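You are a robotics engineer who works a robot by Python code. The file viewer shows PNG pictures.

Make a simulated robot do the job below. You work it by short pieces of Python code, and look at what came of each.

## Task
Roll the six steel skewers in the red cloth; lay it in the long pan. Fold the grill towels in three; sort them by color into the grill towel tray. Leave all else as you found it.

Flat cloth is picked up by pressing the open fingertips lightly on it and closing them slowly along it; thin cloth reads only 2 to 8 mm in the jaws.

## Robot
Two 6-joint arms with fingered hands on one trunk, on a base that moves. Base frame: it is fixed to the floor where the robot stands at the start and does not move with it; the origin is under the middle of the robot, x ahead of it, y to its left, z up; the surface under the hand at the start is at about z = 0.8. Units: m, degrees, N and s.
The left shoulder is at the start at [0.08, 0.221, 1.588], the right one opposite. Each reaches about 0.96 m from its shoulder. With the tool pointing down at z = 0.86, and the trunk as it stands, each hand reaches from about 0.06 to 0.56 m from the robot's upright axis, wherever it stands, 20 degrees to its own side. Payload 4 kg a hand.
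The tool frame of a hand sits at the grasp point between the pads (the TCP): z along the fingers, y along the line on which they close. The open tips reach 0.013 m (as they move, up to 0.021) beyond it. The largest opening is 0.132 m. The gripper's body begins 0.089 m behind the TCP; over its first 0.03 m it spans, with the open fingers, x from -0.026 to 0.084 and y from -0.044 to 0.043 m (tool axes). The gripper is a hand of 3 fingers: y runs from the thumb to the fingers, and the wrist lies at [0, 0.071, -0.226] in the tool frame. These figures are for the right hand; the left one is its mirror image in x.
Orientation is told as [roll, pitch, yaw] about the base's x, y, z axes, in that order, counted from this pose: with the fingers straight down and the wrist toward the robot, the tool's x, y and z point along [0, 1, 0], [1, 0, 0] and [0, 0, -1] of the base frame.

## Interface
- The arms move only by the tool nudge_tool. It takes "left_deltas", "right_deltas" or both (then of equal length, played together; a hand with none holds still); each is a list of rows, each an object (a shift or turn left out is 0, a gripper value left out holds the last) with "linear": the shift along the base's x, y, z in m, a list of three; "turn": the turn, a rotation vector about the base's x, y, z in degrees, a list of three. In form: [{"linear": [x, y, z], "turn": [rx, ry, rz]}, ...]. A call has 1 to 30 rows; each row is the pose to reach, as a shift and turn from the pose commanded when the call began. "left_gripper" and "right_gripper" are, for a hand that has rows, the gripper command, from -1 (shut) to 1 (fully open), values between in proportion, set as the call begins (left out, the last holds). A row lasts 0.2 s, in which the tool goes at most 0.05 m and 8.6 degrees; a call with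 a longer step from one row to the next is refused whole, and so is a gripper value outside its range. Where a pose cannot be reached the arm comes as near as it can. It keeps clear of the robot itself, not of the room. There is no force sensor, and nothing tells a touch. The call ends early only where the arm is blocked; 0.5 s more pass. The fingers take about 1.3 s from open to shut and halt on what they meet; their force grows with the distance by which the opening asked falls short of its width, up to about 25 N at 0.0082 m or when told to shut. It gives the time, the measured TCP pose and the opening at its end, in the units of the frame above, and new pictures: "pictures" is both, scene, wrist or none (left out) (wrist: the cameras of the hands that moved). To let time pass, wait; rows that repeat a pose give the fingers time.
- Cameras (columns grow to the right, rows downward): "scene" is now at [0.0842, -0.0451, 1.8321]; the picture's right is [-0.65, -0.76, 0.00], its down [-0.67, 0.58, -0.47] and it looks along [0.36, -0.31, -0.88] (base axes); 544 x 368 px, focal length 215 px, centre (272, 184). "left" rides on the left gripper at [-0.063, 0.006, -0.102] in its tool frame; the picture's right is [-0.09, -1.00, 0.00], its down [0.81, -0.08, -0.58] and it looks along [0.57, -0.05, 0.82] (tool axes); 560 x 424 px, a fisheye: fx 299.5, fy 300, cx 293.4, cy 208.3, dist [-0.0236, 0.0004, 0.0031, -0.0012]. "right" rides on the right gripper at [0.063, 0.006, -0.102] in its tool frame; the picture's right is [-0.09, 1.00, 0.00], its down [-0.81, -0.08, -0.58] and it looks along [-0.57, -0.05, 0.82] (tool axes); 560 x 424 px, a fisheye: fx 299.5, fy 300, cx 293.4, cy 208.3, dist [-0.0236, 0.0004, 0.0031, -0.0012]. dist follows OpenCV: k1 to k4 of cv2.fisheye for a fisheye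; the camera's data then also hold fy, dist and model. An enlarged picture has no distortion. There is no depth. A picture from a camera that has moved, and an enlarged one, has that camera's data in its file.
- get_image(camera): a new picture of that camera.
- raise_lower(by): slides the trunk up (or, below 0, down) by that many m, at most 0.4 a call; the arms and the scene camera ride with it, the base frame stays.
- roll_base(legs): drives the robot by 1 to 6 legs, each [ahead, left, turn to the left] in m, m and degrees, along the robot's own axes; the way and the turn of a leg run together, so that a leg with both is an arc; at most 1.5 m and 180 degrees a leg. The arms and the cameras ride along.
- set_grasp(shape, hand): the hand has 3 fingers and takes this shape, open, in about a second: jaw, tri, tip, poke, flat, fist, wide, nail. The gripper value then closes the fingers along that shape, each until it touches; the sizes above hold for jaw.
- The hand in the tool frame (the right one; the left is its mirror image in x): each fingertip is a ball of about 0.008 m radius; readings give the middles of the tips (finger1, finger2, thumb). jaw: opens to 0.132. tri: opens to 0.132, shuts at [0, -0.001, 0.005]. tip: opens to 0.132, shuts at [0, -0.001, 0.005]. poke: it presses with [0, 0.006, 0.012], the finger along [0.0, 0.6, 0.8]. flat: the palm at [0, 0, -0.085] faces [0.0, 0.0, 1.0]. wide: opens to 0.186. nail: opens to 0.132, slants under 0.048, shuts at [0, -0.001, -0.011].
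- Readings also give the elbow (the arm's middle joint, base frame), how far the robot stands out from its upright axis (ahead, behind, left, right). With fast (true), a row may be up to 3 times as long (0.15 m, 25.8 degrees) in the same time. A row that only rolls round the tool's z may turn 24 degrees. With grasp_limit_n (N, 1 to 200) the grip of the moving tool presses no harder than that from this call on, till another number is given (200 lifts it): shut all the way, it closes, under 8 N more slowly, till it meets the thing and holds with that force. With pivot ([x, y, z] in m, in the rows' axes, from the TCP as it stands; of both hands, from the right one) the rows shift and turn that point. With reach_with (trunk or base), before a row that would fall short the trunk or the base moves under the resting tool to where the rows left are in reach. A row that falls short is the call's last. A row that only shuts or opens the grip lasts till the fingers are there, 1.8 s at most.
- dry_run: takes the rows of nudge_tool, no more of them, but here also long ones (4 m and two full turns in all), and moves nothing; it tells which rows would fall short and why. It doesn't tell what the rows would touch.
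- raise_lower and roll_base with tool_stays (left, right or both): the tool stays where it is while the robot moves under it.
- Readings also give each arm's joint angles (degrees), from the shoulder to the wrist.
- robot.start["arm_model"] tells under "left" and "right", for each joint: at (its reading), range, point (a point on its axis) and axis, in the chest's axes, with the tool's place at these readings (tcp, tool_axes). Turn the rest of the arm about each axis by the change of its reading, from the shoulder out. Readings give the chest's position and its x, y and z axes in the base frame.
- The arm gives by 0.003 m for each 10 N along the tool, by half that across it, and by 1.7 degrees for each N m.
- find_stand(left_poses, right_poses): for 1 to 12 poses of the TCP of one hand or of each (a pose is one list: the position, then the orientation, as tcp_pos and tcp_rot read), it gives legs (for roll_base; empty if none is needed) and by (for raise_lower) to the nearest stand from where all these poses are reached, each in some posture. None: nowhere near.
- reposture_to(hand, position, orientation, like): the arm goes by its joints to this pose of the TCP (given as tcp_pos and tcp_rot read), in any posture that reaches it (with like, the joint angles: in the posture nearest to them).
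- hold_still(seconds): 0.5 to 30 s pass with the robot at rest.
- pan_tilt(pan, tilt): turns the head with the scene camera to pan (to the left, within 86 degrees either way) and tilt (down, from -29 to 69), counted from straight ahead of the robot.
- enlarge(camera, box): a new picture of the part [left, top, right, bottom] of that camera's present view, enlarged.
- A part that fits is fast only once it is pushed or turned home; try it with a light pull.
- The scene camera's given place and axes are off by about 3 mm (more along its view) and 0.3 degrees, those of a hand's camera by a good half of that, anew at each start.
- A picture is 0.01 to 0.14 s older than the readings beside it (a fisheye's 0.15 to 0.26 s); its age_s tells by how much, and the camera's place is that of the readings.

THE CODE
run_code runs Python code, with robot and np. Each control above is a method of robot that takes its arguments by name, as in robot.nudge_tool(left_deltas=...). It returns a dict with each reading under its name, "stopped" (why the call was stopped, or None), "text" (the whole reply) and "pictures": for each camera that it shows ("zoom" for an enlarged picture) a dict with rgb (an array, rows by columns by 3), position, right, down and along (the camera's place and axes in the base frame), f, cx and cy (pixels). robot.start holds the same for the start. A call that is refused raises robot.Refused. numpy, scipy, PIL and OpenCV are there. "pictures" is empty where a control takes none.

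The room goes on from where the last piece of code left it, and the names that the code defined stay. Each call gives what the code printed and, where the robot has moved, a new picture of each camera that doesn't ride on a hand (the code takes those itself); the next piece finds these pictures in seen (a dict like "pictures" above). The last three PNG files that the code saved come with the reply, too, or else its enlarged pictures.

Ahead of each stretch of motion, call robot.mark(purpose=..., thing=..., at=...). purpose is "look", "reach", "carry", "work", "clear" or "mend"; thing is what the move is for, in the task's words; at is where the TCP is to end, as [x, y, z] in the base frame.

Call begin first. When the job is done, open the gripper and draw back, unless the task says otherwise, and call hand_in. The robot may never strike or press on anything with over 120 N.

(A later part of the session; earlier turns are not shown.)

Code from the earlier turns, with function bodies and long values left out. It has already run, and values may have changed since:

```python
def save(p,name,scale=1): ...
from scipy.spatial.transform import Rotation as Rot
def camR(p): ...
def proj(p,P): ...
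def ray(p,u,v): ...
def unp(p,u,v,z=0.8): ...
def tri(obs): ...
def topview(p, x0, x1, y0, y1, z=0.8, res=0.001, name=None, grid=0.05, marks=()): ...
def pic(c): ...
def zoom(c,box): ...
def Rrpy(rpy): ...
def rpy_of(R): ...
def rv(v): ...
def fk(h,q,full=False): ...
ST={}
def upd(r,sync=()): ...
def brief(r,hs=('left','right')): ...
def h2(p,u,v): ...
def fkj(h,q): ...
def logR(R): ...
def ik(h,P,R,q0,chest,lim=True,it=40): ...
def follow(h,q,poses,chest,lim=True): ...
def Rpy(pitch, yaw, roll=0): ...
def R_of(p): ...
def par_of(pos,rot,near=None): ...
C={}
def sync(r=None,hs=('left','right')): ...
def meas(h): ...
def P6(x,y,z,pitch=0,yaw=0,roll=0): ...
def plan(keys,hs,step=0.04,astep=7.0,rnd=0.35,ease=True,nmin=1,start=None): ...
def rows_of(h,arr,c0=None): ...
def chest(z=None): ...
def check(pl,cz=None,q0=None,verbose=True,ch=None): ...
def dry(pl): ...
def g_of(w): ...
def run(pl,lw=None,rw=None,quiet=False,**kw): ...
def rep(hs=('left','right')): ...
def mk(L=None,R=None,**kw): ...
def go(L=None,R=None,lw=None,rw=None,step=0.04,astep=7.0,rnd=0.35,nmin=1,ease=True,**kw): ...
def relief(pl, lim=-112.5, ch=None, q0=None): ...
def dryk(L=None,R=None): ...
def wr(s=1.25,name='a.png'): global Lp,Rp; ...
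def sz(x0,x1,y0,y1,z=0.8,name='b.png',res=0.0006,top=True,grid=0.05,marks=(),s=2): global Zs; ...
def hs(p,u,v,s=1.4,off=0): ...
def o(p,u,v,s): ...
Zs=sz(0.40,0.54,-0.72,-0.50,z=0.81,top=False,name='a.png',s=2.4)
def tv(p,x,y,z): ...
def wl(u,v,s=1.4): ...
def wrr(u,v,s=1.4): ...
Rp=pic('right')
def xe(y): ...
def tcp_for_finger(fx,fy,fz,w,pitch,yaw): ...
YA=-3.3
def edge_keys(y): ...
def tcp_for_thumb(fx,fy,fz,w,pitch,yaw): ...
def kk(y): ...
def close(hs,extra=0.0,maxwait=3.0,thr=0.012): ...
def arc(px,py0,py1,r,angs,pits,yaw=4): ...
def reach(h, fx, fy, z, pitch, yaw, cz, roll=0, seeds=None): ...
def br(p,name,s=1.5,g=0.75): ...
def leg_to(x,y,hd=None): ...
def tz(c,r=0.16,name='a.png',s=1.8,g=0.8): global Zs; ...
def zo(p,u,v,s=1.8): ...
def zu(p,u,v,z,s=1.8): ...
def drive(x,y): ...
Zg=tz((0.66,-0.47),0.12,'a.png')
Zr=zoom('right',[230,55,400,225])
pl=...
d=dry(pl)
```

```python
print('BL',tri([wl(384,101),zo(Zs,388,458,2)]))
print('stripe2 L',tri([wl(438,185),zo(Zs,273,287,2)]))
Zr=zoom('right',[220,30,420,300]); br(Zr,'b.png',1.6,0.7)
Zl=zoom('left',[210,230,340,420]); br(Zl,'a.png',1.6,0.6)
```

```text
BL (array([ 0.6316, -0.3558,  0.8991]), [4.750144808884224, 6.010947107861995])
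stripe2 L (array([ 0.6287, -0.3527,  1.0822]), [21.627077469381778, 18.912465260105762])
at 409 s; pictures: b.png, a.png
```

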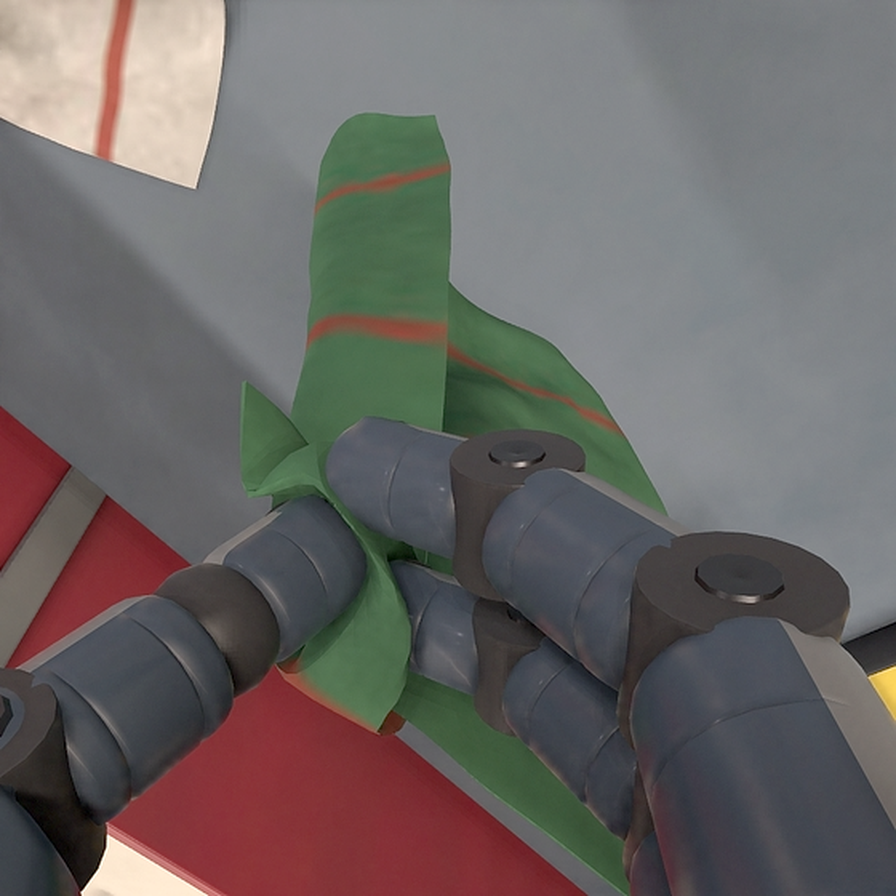

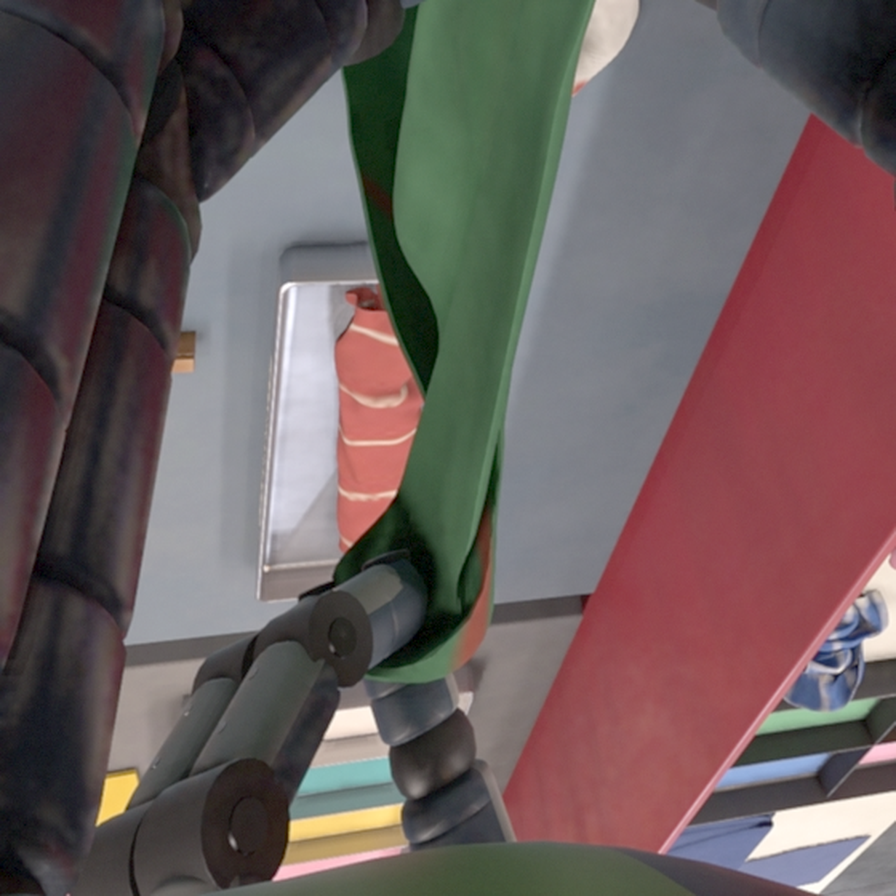

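```python
def reach2(h,fx,fy,z,pitch,yaw,cz,roll=0):
    sg=1 if h=='right' else -1
    q7=-yaw*sg+15
    return reach(h,fx,fy,z,pitch,yaw,cz,roll,seeds=[[-15,10,0,70,0,-70,q7],[-15,30,0,40,0,-60,q7]])
for yaw in(90,-90):
  for cz in (1.42,1.46,1.50):
    for fy in (-0.05,0.05):
      out=[]
      for z in (0.812,1.02):
        ok=[fx for fx in np.arange(0.20,0.74,0.02) if reach2('right',fx,fy,z,0,yaw,cz)[1]<0.001]
        out.append((round(ok[0],2),round(ok[-1],2),len(ok)) if ok else None)
      print('right yaw',yaw,'cz',cz,'fy',fy,out)
```

```text
right yaw 90 cz 1.42 fy -0.05 [(np.float64(0.42), np.float64(0.62), 11), (np.float64(0.68), np.float64(0.72), 3)]
right yaw 90 cz 1.42 fy 0.05 [(np.float64(0.46), np.float64(0.58), 7), (np.float64(0.66), np.float64(0.68), 2)]
right yaw 90 cz 1.46 fy -0.05 [(np.float64(0.34), np.float64(0.6), 14), (np.float64(0.66), np.float64(0.72), 4)]
right yaw 90 cz 1.46 fy 0.05 [(np.float64(0.38), np.float64(0.54), 9), (np.float64(0.64), np.float64(0.66), 2)]
right yaw 90 cz 1.5 fy -0.05 [(np.float64(0.24), np.float64(0.56), 17), (np.float64(0.62), np.float64(0.7), 5)]
right yaw 90 cz 1.5 fy 0.05 [(np.float64(0.28), np.float64(0.5), 12), (np.float64(0.6), np.float64(0.64), 3)]
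right yaw -90 cz 1.42 fy -0.05 [(np.float64(0.2), np.float64(0.66), 24), (np.float64(0.28), np.float64(0.72), 23)]
right yaw -90 cz 1.42 fy 0.05 [(np.float64(0.2), np.float64(0.64), 23), (np.float64(0.2), np.float64(0.72), 27)]
right yaw -90 cz 1.46 fy -0.05 [(np.float64(0.2), np.float64(0.64), 23), (np.float64(0.24), np.float64(0.72), 25)]
right yaw -90 cz 1.46 fy 0.05 [(np.float64(0.2), np.float64(0.62), 22), (np.float64(0.2), np.float64(0.72), 27)]
right yaw -90 cz 1.5 fy -0.05 [(np.float64(0.2), np.float64(0.62), 22), (np.float64(0.2), np.float64(0.72), 27)]
right yaw -90 cz 1.5 fy 0.05 [(np.float64(0.2), np.float64(0.58), 20), (np.float64(0.2), np.float64(0.72), 27)]
at 409 s; pictures: none, as the robot has not moved
```

```python
ca,sa=np.cos(np.radians(YA)),np.sin(np.radians(YA))
def T(u,v): return np.array([xe(v)+u*ca, v+u*sa])
def Tinv(x,y):
    d=np.array([x-xe(0),y-0.0]); u=d@[ca,sa]; return u,y-u*sa
def PT(u,v,z,pitch=0,yaw=0,roll=0): p=T(u,v); return P6(p[0],p[1],z,pitch,yaw,roll)
print(Tinv(*C['left'][:2]),Tinv(*C['right'][:2]))
vl,vr=-0.325,-0.533
ks=[(0.43,1.15,-5),(0.385,1.08,0),(0.15,0.875,0),(0.095,0.85,15),(0.078,0.84,28)]
pl=mk(L=[PT(u,vl,z,p,-183) for u,z,p in ks],R=[PT(u,vr,z,p,yw) for (u,z,p),yw in zip(ks,(165,178,180,178,177))],step=0.03)
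check(pl); d=dry(pl); print(d); assert 'short' not in d
robot.mark(purpose='work',thing='green grill towel: spread it',at=list(pl['right'][-1][:3]))
run(pl)
wr(1.4,'w.png')
sz(0.17,0.65,-0.68,-0.22,z=0.802,name='s.png',res=0.0006)
```

```text
(np.float64(0.41307847729445124), np.float64(-0.3212215393966052)) (np.float64(0.41489568465502225), np.float64(-0.5261169336231102))
left n 22 bad [] min [ -29.  -20.    0.  105.  -20.  -96. -169.] max [ -15.   32.    0.  119.   -4.  -65. -148.] maxstep 5.0
right n 22 bad [] min [ -27.  -21.    0.  105.  -33. -102. -169.] max [ -14.   34.    0.  120.   -6.  -63. -146.] maxstep 6.0
every row is in reach
left fingertips at the last pose, as now bent (base frame): [[0.26, -0.316, 0.836], [0.258, -0.34, 0.837], [0.269, -0.328, 0.833]]
right fingertips at the last pose, as now bent (base frame): [[0.247, -0.548, 0.836], [0.247, -0.524, 0.838], [0.258, -0.536, 0.832]]
t416.7 left [   0.2628   -0.3287    0.8396   27.9631 -182.9016   -0.4077] err mm [-2.5  0.8 -0.4] w 0.0000 tipz [0.0048, 0.0054, 0.0035] chest 1.4563
t416.7 right [  0.2518  -0.5367   0.8403  27.9422 176.9996  -0.0086] err mm [-1.5  0.8  0.3] w 0.0000 tipz [0.006, 0.0042, 0.0042] chest 1.4563
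at 418 s; pictures: scene, w.png, s.png
```

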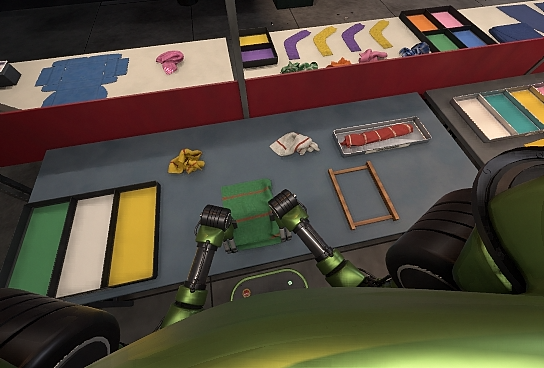

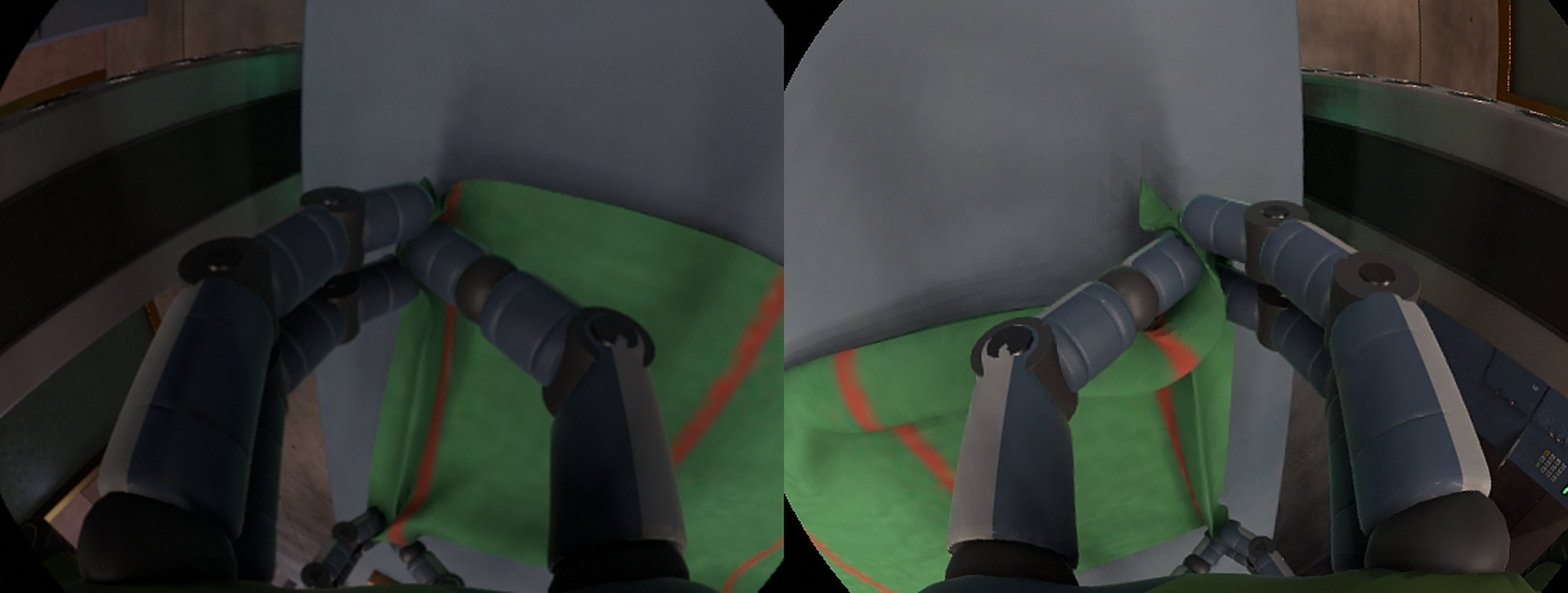

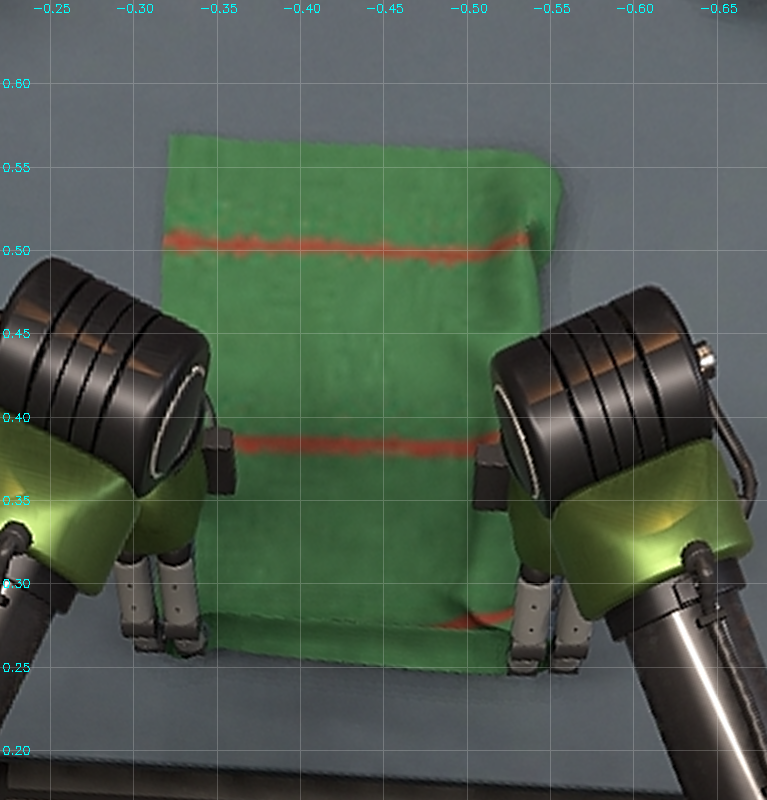

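```python
go(L=[PT(0.078,vl,0.822,22,-183),PT(0.078,vl,0.817,5,-183)],R=[PT(0.078,vr,0.823,22,177),PT(0.078,vr,0.818,5,177)],step=0.012)
robot.mark(purpose='clear',thing='green grill towel',at=list(PT(0.07,vr,0.87)[:3]))
go(L=[PT(0.074,vl,0.8155,0,-183)],R=[PT(0.074,vr,0.817,0,177)],lw=0.036,rw=0.036,nmin=4)
wr(1.4,'w0.png')
go(L=[PT(0.074,vl+0.005,0.87,0,-183)],R=[PT(0.074,vr-0.005,0.87,0,175)],step=0.03)
wr(1.4,'w.png')
sz(0.17,0.65,-0.68,-0.22,z=0.802,name='s.png',res=0.0006)
```

```text
t421.9 left [   0.2624   -0.3283    0.8178    5.4311 -183.2485   -0.3902] err mm [-2.9  1.2  0.8] w 0.0000 tipz [0.0048, 0.0054, 0.0035] chest 1.4563
t421.9 right [  0.252   -0.5347   0.8189   5.0088 177.0148  -0.0384] err mm [-1.3  2.8  0.9] w 0.0000 tipz [0.006, 0.0042, 0.0042] chest 1.4563
t424.1 left [   0.2608   -0.3278    0.8151   -0.0944 -183.1002   -0.1053] err mm [-0.5  1.5 -0.4] w 0.0368 tipz [0.0046, 0.0054, 0.0038] chest 1.4561
t424.1 right [  0.2486  -0.536    0.8167   0.115  177.1006  -0.2946] err mm [-0.7  1.3 -0.3] w 0.0363 tipz [0.0049, 0.005, 0.0042] chest 1.4561
t425.1 left [   0.2606   -0.3225    0.8681   -0.0944 -183.1002   -0.1053] err mm [-1.   1.8 -1.9] w 0.0368 tipz [0.0046, 0.0054, 0.0038] chest 1.4561
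t425.1 right [  0.2483  -0.5419   0.8705   0.1167 175.1004  -0.1907] err mm [-0.7  0.4  0.5] w 0.0363 tipz [0.0049, 0.005, 0.0042] chest 1.4561
at 425 s; pictures: scene, w0.png, w.png, s.png
```

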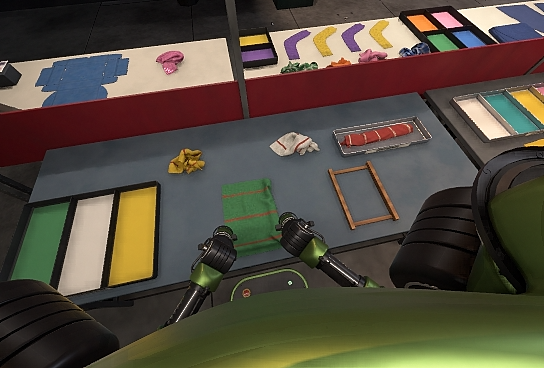

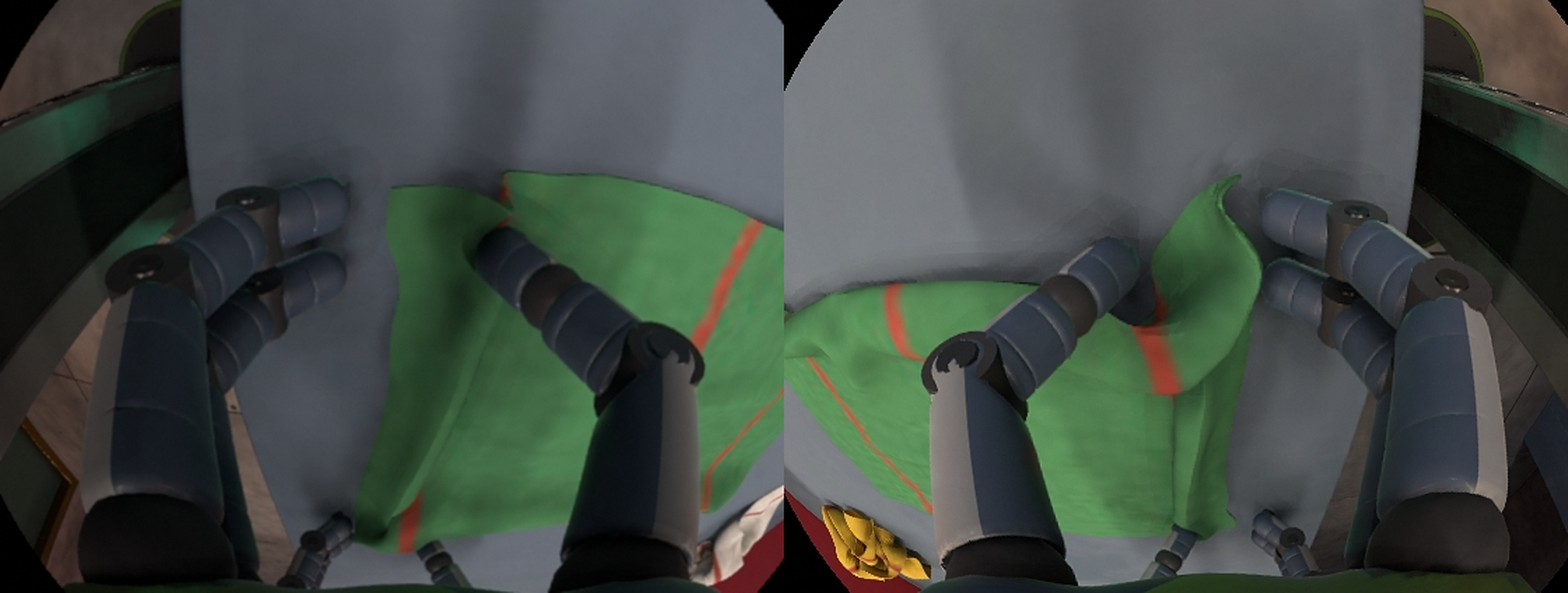

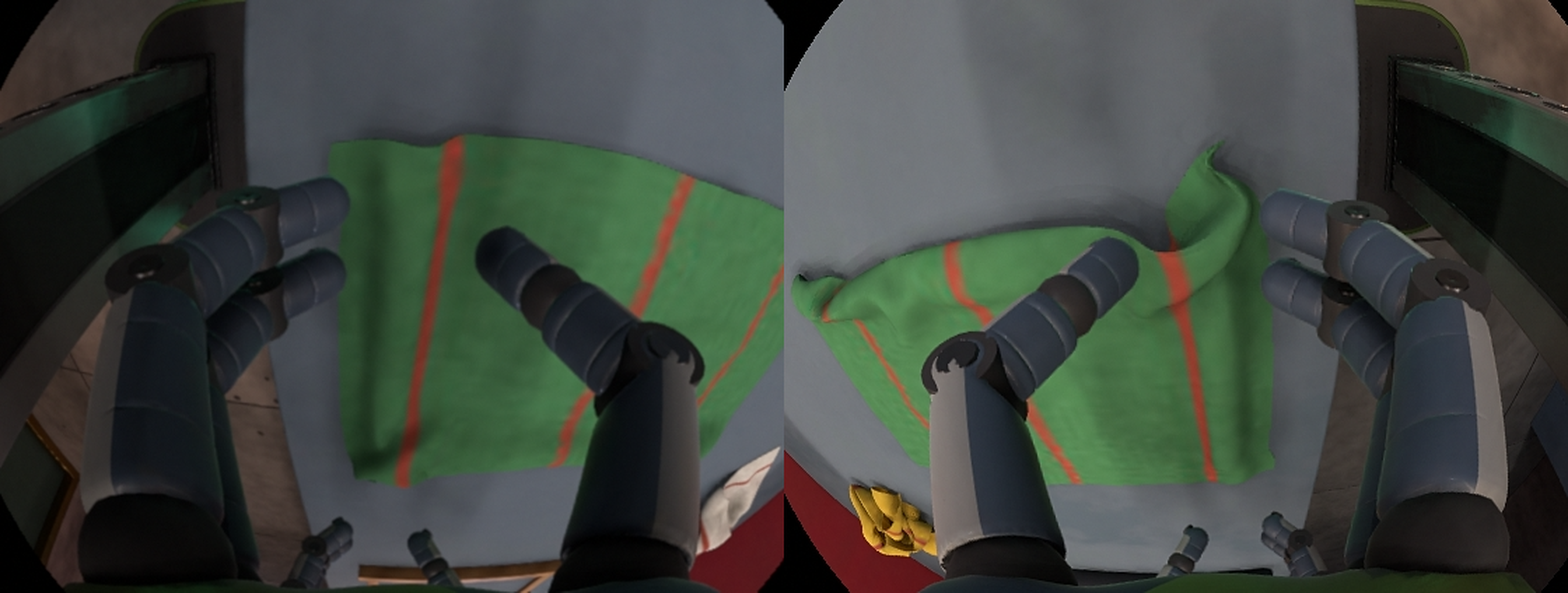

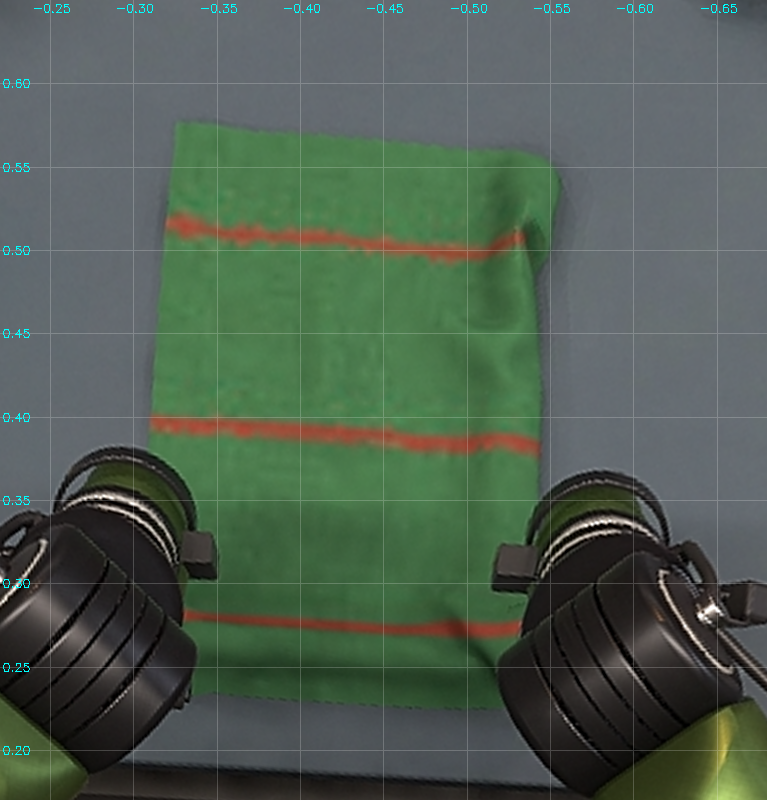

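```python
Zl=zoom('left',[225,280,325,380]); br(Zl,'a.png',1.6,0.7)
Zr=zoom('right',[255,85,375,225]); br(Zr,'b.png',1.6,0.7)
print('NL',unp(*wl(329,145),0.803),tri([wl(329,145),wrr(1274,467)]))
print('left edge',[unp(*wl(u,v),0.802).round(4) for u,v in((465,135),(690,177))])
a=topview(Rp,0.19,0.35,-0.60,-0.40,z=0.804,res=0.0003,name='c.png',grid=0.02)
```

```text
NL [ 0.2259 -0.305   0.803 ] (array([ 0.2258, -0.3056,  0.8007]), [0.5217193164496569, 0.2944775678329977])
left edge [array([ 0.2816, -0.2993,  0.802 ]), array([ 0.3976, -0.3041,  0.802 ])]
at 425 s; pictures: a.png, b.png, c.png
```

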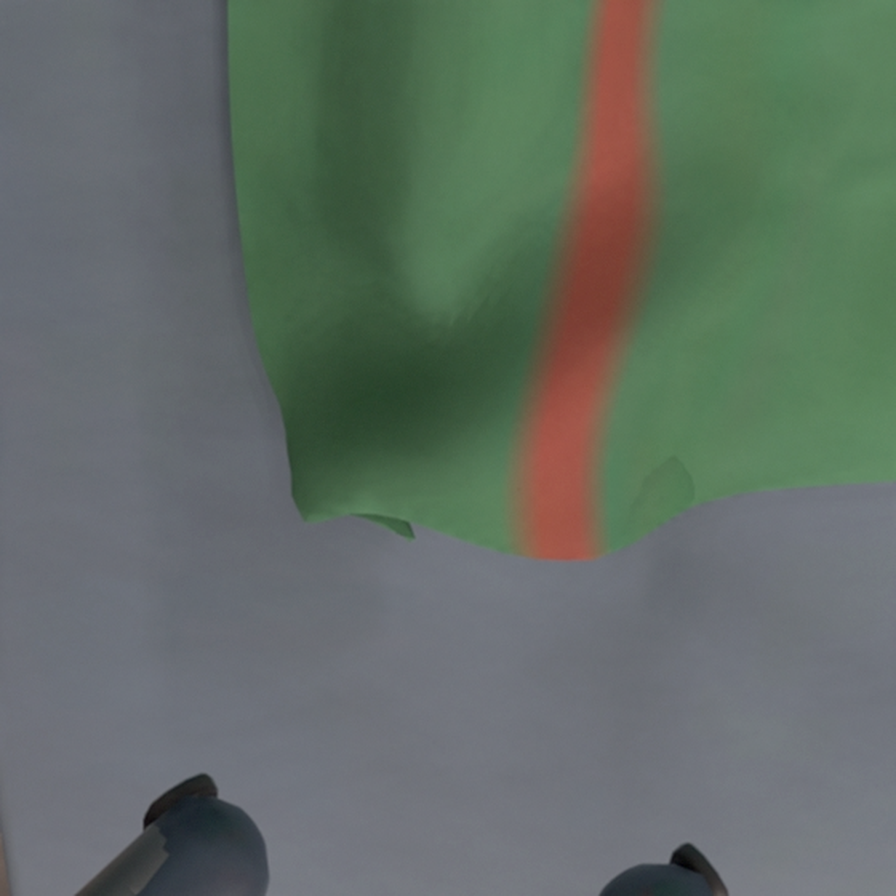

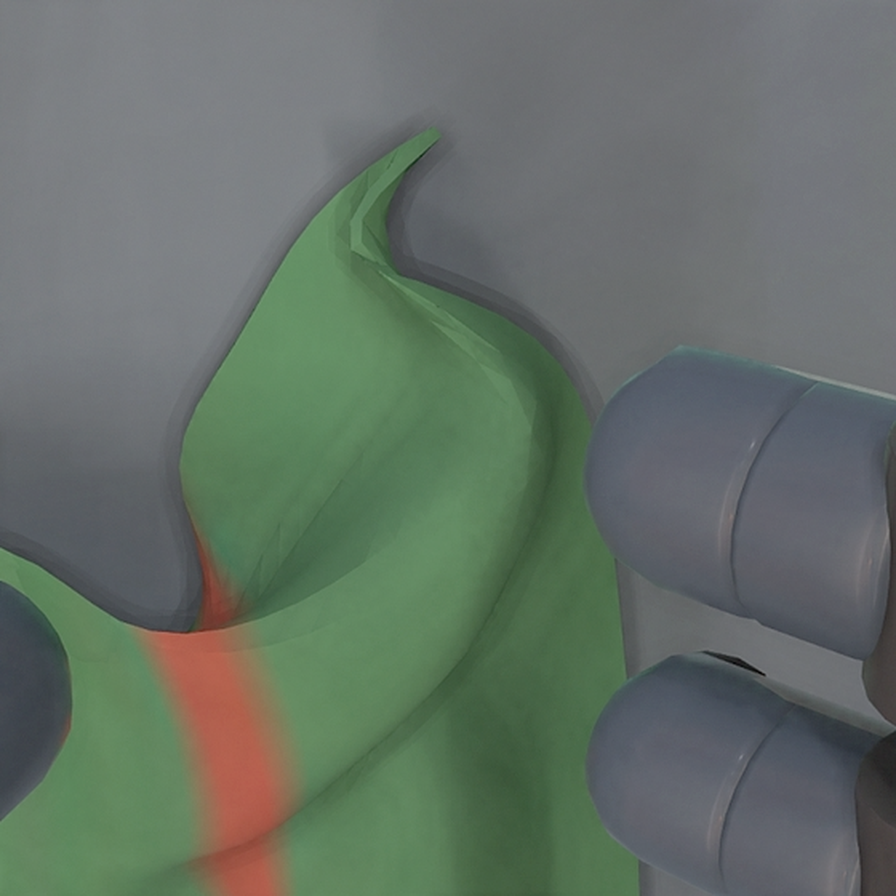

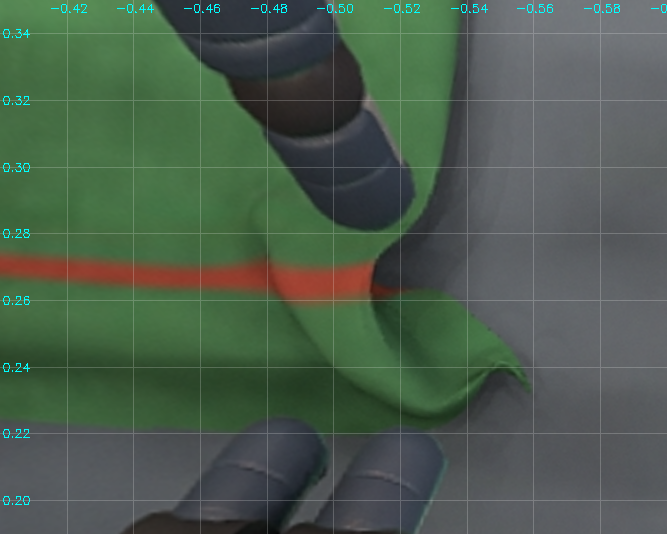

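```python
def maxstep(pl):
    m=0;l=0
    for h,a in pl.items():
        A=np.vstack([C[h],a]); Rs=Rot.from_euler('XYZ',A[:,[5,3,4]],degrees=True)
        m=max(m,np.degrees((Rs[1:]*Rs[:-1].inv()).magnitude()).max()); l=max(l,np.linalg.norm(np.diff(A[:,:3],axis=0),axis=1).max())
    return round(m,1),round(l,3)
def armpts(h,q,ch):
    # rough points along the arm in the base frame
    return None
KL=[P6(0.36,-0.30,0.92,-18,-110),P6(0.47,-0.31,0.93,-35,-20),P6(0.53,-0.37,0.91,-12,45),P6(0.545,-0.407,0.865,0,87)]
KR=[P6(0.29,-0.60,0.90,-25,105),P6(0.31,-0.60,0.90,-38,15),P6(0.28,-0.50,0.89,-18,-50),P6(0.245,-0.391,0.865,0,-93)]
pl=mk(L=KL,R=KR,step=0.045,astep=8.2); pl=relief(pl,-113.5); check(pl); print(maxstep(pl)); print(dry(pl))
```

```text
left n 36 bad [] min [ -41.  -30.    0.   70.  -50. -113. -130.] max [-11.  21.   0. 124.  39. -65. 101.] maxstep 9.0
right n 36 bad [] min [ -43.  -32.    0.  113.  -51. -108. -129.] max [-19. -16.   0. 126.  35. -64. 129.] maxstep 11.0
(np.float64(9.4), np.float64(0.02))
left hand would fall short: row 24, 25, 26, 27, 28, 29, 30 (row 24: joint 6 at its end (1 is at the shoulder); short by 0.004 m and 167.0 degrees; another posture of the arm reaches the last pose; with reach_with the robot looks for a place from which the rows are in reach)
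right hand would fall short: row 24, 25, 26, 27, 28, 29, 30 (row 24: joint 6 at its end (1 is at the shoulder); short by 0.004 m and 159.0 degrees; another posture of the arm reaches the last pose; with reach_with the robot looks for a place from which the rows are in reach)
left fingertips at the last pose, as now bent (base frame): [[0.555, -0.36, 0.904], [0.538, -0.344, 0.901], [0.512, -0.391, 0.896]]
right fingertips at the last pose, as now bent (base frame): [[0.302, -0.502, 0.889], [0.284, -0.516, 0.883], [0.262, -0.466, 0.878]]
at 425 s; pictures: scene
```

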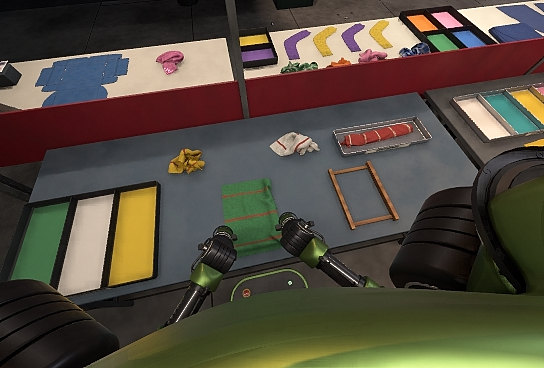

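```python
_rows_of=rows_of
def rows_of(h,arr):
    rows=_rows_of(h,arr); prev=np.zeros(3)
    for r in rows:
        v=np.array(r['turn'],float); n=np.linalg.norm(v)
        if n>90:
            alt=v*(1-360/n)
            if np.linalg.norm(alt-prev)<np.linalg.norm(v-prev): v=alt
        r['turn']=[float(a) for a in v]; prev=v
    return rows
KL=[P6(0.36,-0.30,0.91,-22,-110),P6(0.47,-0.31,0.91,-38,-20),P6(0.53,-0.37,0.90,-20,40),P6(0.545,-0.407,0.865,0,87)]
KR=[P6(0.29,-0.60,0.90,-25,105),P6(0.31,-0.60,0.90,-38,15),P6(0.28,-0.50,0.89,-18,-45),P6(0.245,-0.391,0.865,0,-93)]
pl=mk(L=KL,R=KR,step=0.045,astep=8.3); pl=relief(pl,-113.5); check(pl); print(maxstep(pl)); print(dry(pl))
```

```text
left n 35 bad [] min [ -42.  -30.    0.   70.  -51. -113. -129.] max [-12.  21.   0. 124.  39. -65. 101.] maxstep 9.0
right n 35 bad [] min [ -43.  -32.    0.  113.  -51. -109. -129.] max [-20. -16.   0. 126.  35. -64. 129.] maxstep 11.0
(np.float64(8.3), np.float64(0.019))
every row is in reach
left fingertips at the last pose, as now bent (base frame): [[0.559, -0.366, 0.89], [0.54, -0.351, 0.885], [0.519, -0.401, 0.881]]
right fingertips at the last pose, as now bent (base frame): [[0.294, -0.483, 0.882], [0.274, -0.495, 0.878], [0.258, -0.444, 0.875]]
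at 425 s; pictures: scene
```

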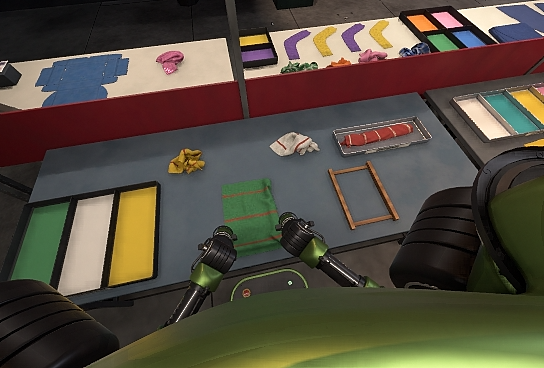

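```python
robot.mark(purpose='reach',thing='green grill towel: one-third line',at=[0.245,-0.391,0.865])
run(pl,lw=0.028,rw=0.028)
wr(1.4,'w.png')
a=topview(Lp,0.42,0.62,-0.60,-0.28,z=0.802,res=0.0004,name='a.png',grid=0.02)
b=topview(Rp,0.19,0.35,-0.60,-0.28,z=0.802,res=0.0004,name='b.png',grid=0.02)
```

```text
t433.3 left [ 0.5439 -0.4049  0.8644  0.1997 86.9     0.0108] err mm [-1.1  2.1 -0.6] w 0.0282 tipz [0.0048, 0.0041, 0.0041] chest 1.4585
t433.3 right [  0.2459  -0.3903   0.8621  -0.2996 -93.      -0.0157] err mm [ 0.9  0.7 -2.9] w 0.0277 tipz [0.0052, 0.0045, 0.0046] chest 1.4585
at 433 s; pictures: scene, w.png, a.png, b.png
```

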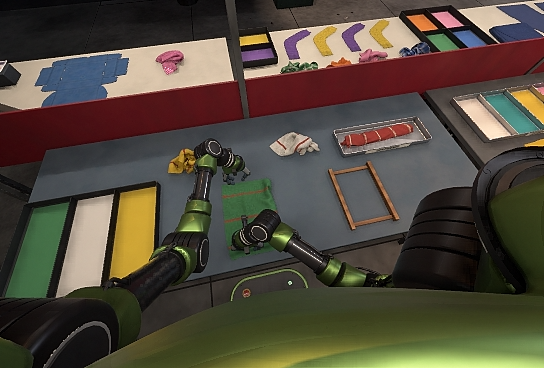

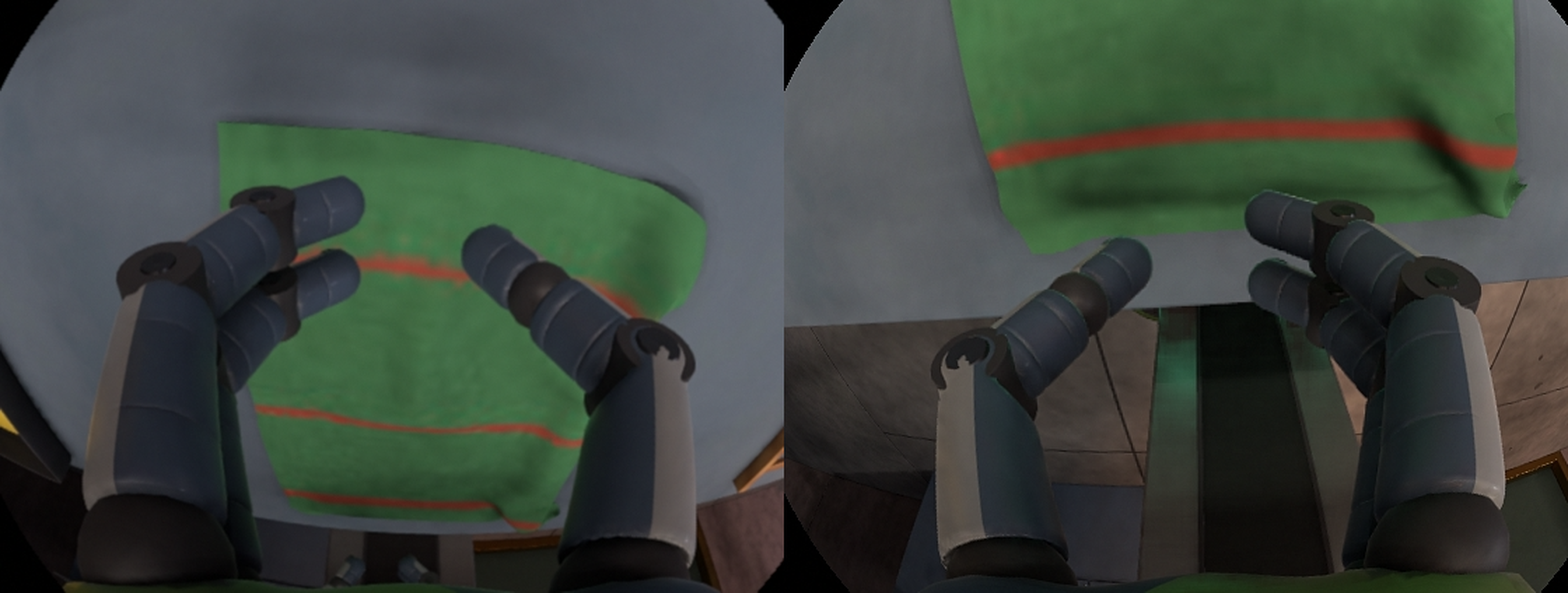

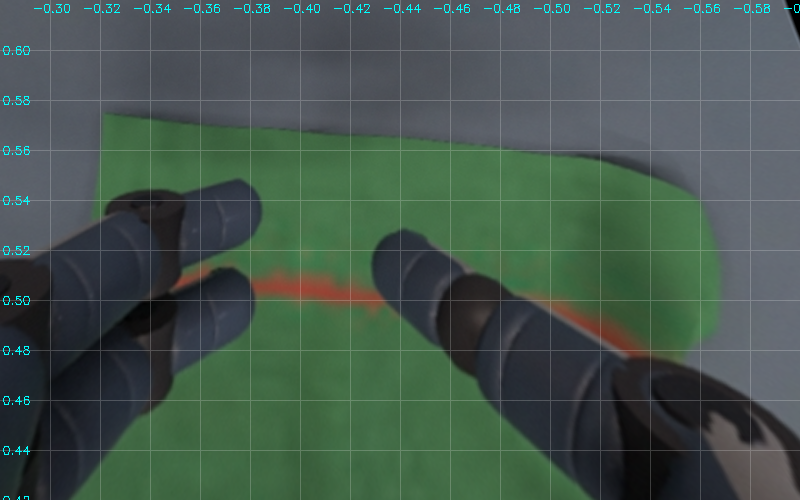

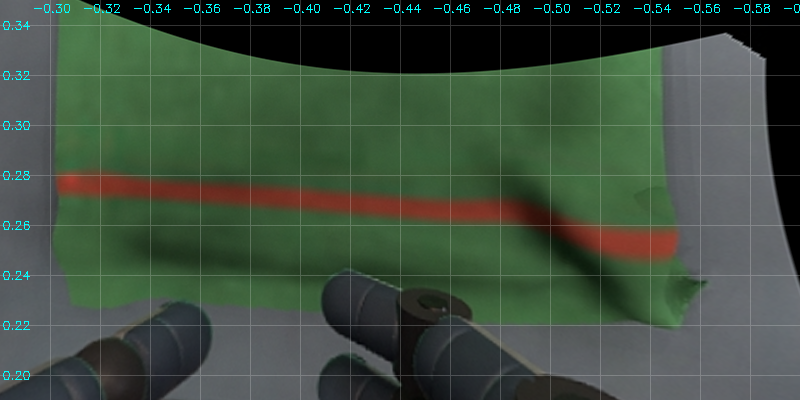

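```python
sync()
robot.mark(purpose='reach',thing='green grill towel: one-third line',at=[0.246,-0.392,0.8135])
go(L=[P6(0.545,-0.410,0.83,0,86.6),P6(0.545,-0.410,0.8128,0,86.6)],R=[P6(0.246,-0.392,0.83,0,-93.4),P6(0.246,-0.392,0.8128,0,-93.4)],step=0.015)
close(['left','right'])
wr(1.4,'w.png')
sz(0.2,0.72,-0.05,0.58,z=0.803,name='s.png',res=0.0007)
```

```text
t435.0 left [ 0.5456 -0.4106  0.8152 -0.1943 86.9    -0.1107] err mm [ 0.6 -0.6  2.4] w 0.0287 tipz [0.0048, 0.0041, 0.0041] chest 1.4574
t435.0 right [  0.2455  -0.3912   0.815    0.2994 -93.5      0.0183] err mm [-0.5  0.8  2.2] w 0.0278 tipz [0.0052, 0.0045, 0.0046] chest 1.4574
left t436.5 w 0.0 finger-thumb gaps mm [17.3 17.4] thumb [-0.0007 -0.0107  0.0046]
right t436.5 w 0.0 finger-thumb gaps mm [17.  18.2] thumb [ 0.     -0.0081  0.0046]
at 437 s; pictures: scene, w.png, s.png
```

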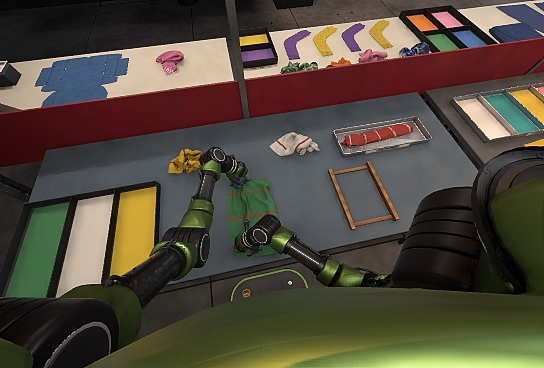

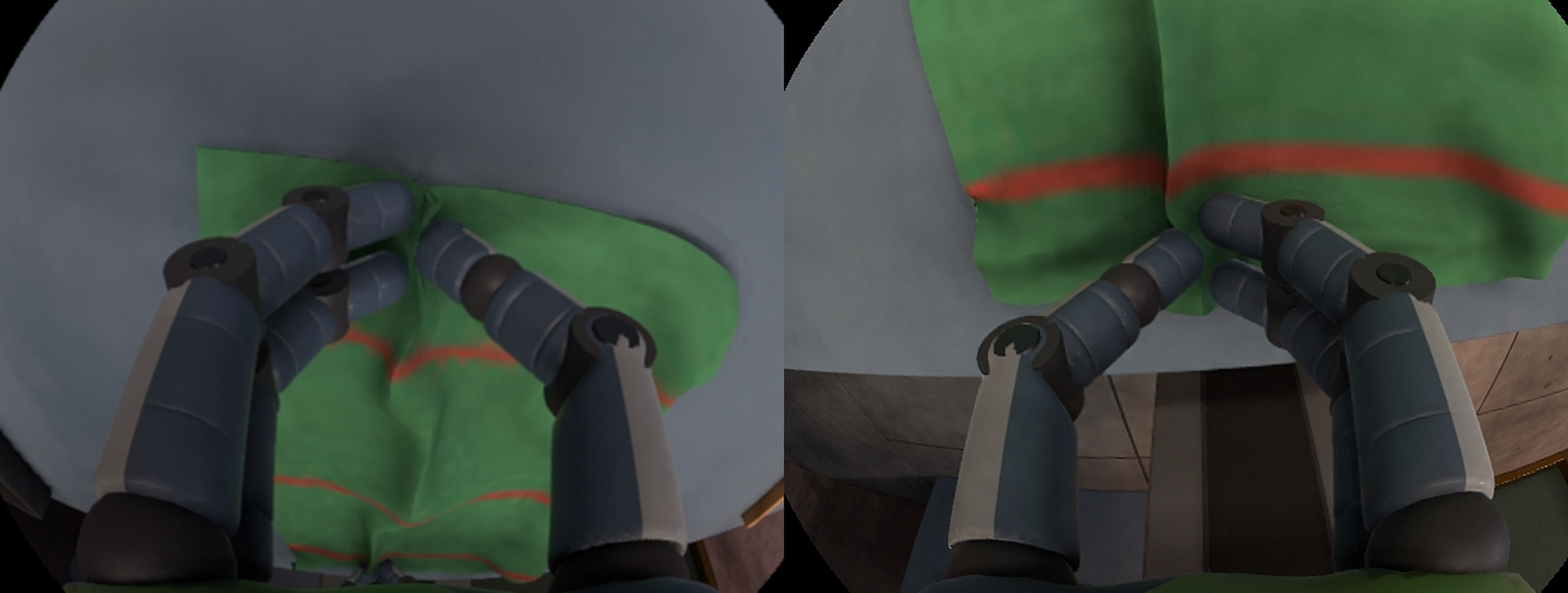

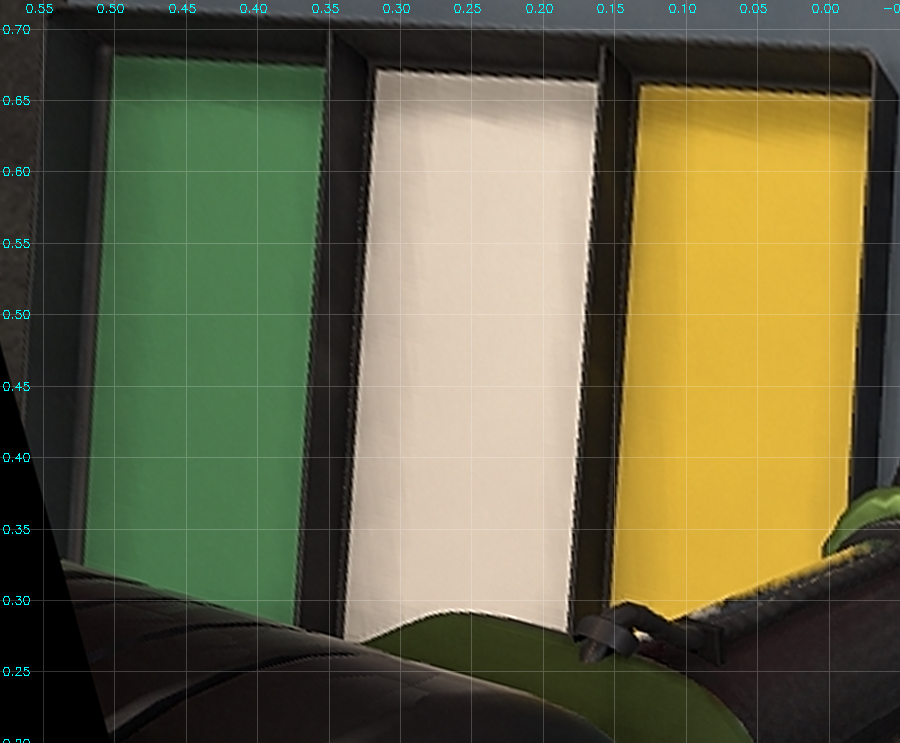

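```python
pl=mk(L=[P6(0.551,-0.415,0.92,0,86.6),P6(0.566,-0.420,1.045,0,86.6)],R=[P6(0.246,-0.397,0.92,0,-93.4),P6(0.258,-0.402,1.045,0,-93.4)],step=0.03)
check(pl); d=dry(pl); assert 'short' not in d
robot.mark(purpose='work',thing='green grill towel: fold in three',at=[0.258,-0.402,1.045])
run(pl)
print(ST['left_fingertips'],ST['right_fingertips'])
wr(1.4,'w.png')
sz(0.2,0.62,-0.55,-0.27,z=0.95,name='s.png',top=False)
```

```text
left n 9 bad [] min [ -13.   22.    0.   62.   39. -103.   96.] max [-13.  29.   0.  88.  40. -78. 117.] maxstep 6.0
right n 9 bad [] min [ -43.  -17.    0.  107.   29. -100.  126.] max [-39.  -7.   0. 137.  32. -65. 143.] maxstep 5.0
t439.8 left [ 0.5672 -0.4224  1.0457 -0.1941 86.8    -0.111 ] err mm [ 1.2 -2.4  0.7] w 0.0000 tipz [0.0053, 0.0051, 0.003] chest 1.4573
t439.8 right [  0.2582  -0.3994   1.0473   0.2994 -93.5      0.0183] err mm [0.2 2.6 2.3] w 0.0000 tipz [0.0059, 0.0039, 0.0047] chest 1.4573
[[-0.0113, 0.0034, 0.0053], [0.0127, 0.0034, 0.0051], [0.0005, -0.0066, 0.003]] [[0.0118, 0.0066, 0.0059], [-0.0117, 0.0055, 0.0039], [-0.0007, -0.0079, 0.0047]]
at 441 s; pictures: scene, w.png, s.png
```

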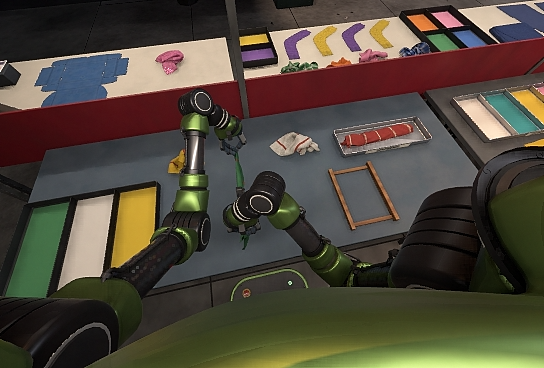

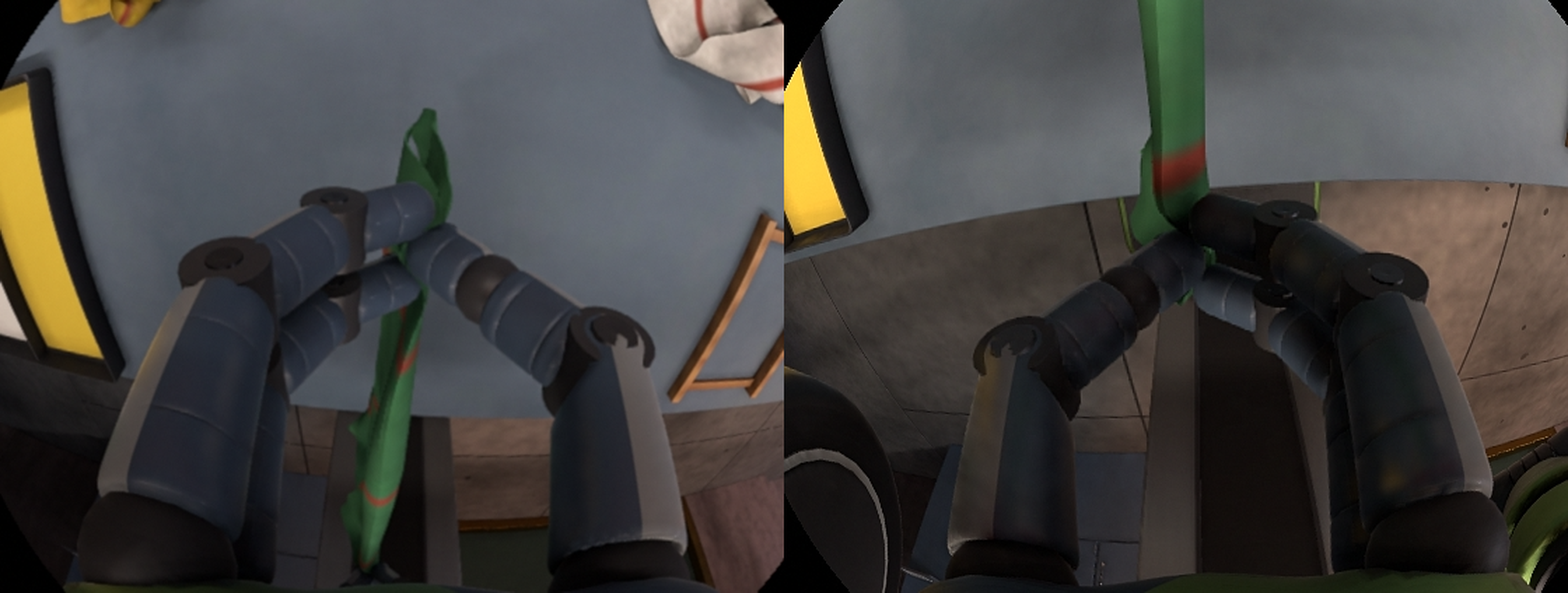

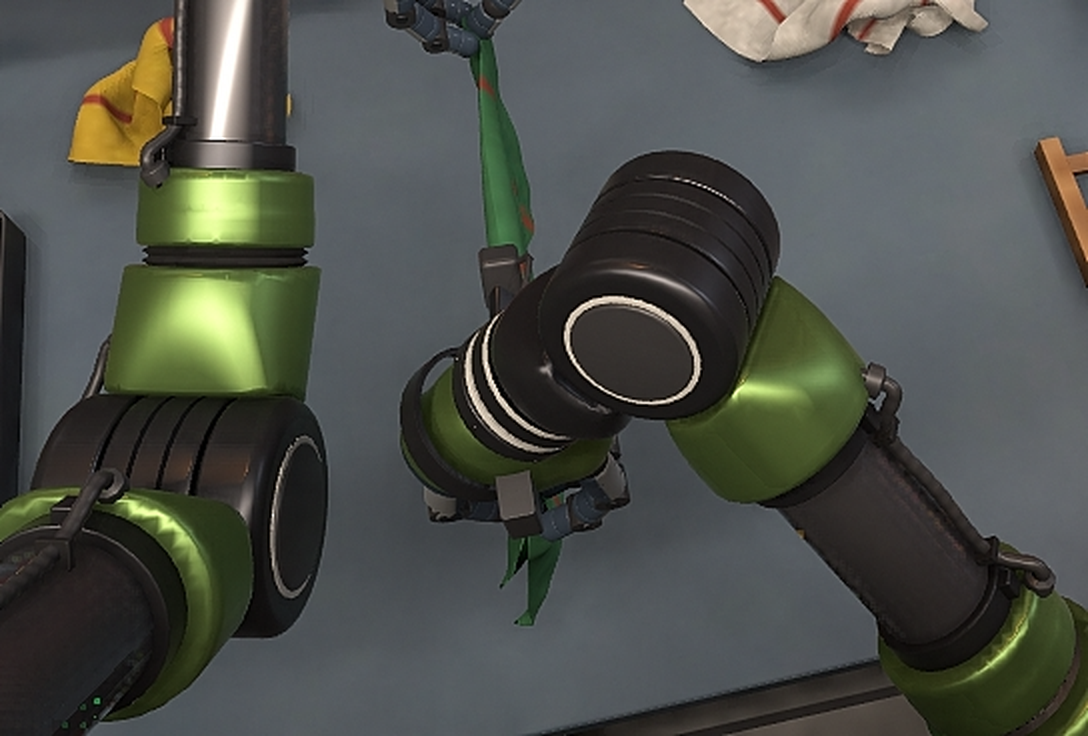

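```python
z1=zoom('scene',[0,230,240,368]); br(z1,'a.png',1.8,0.5)
z2=zoom('scene',[330,170,544,320]); br(z2,'b.png',1.8,0.5)
Zl=zoom('left',[255,60,355,160]); br(Zl,'c.png',1.2,0.7)
```

```text
at 442 s; pictures: a.png, b.png, c.png
```

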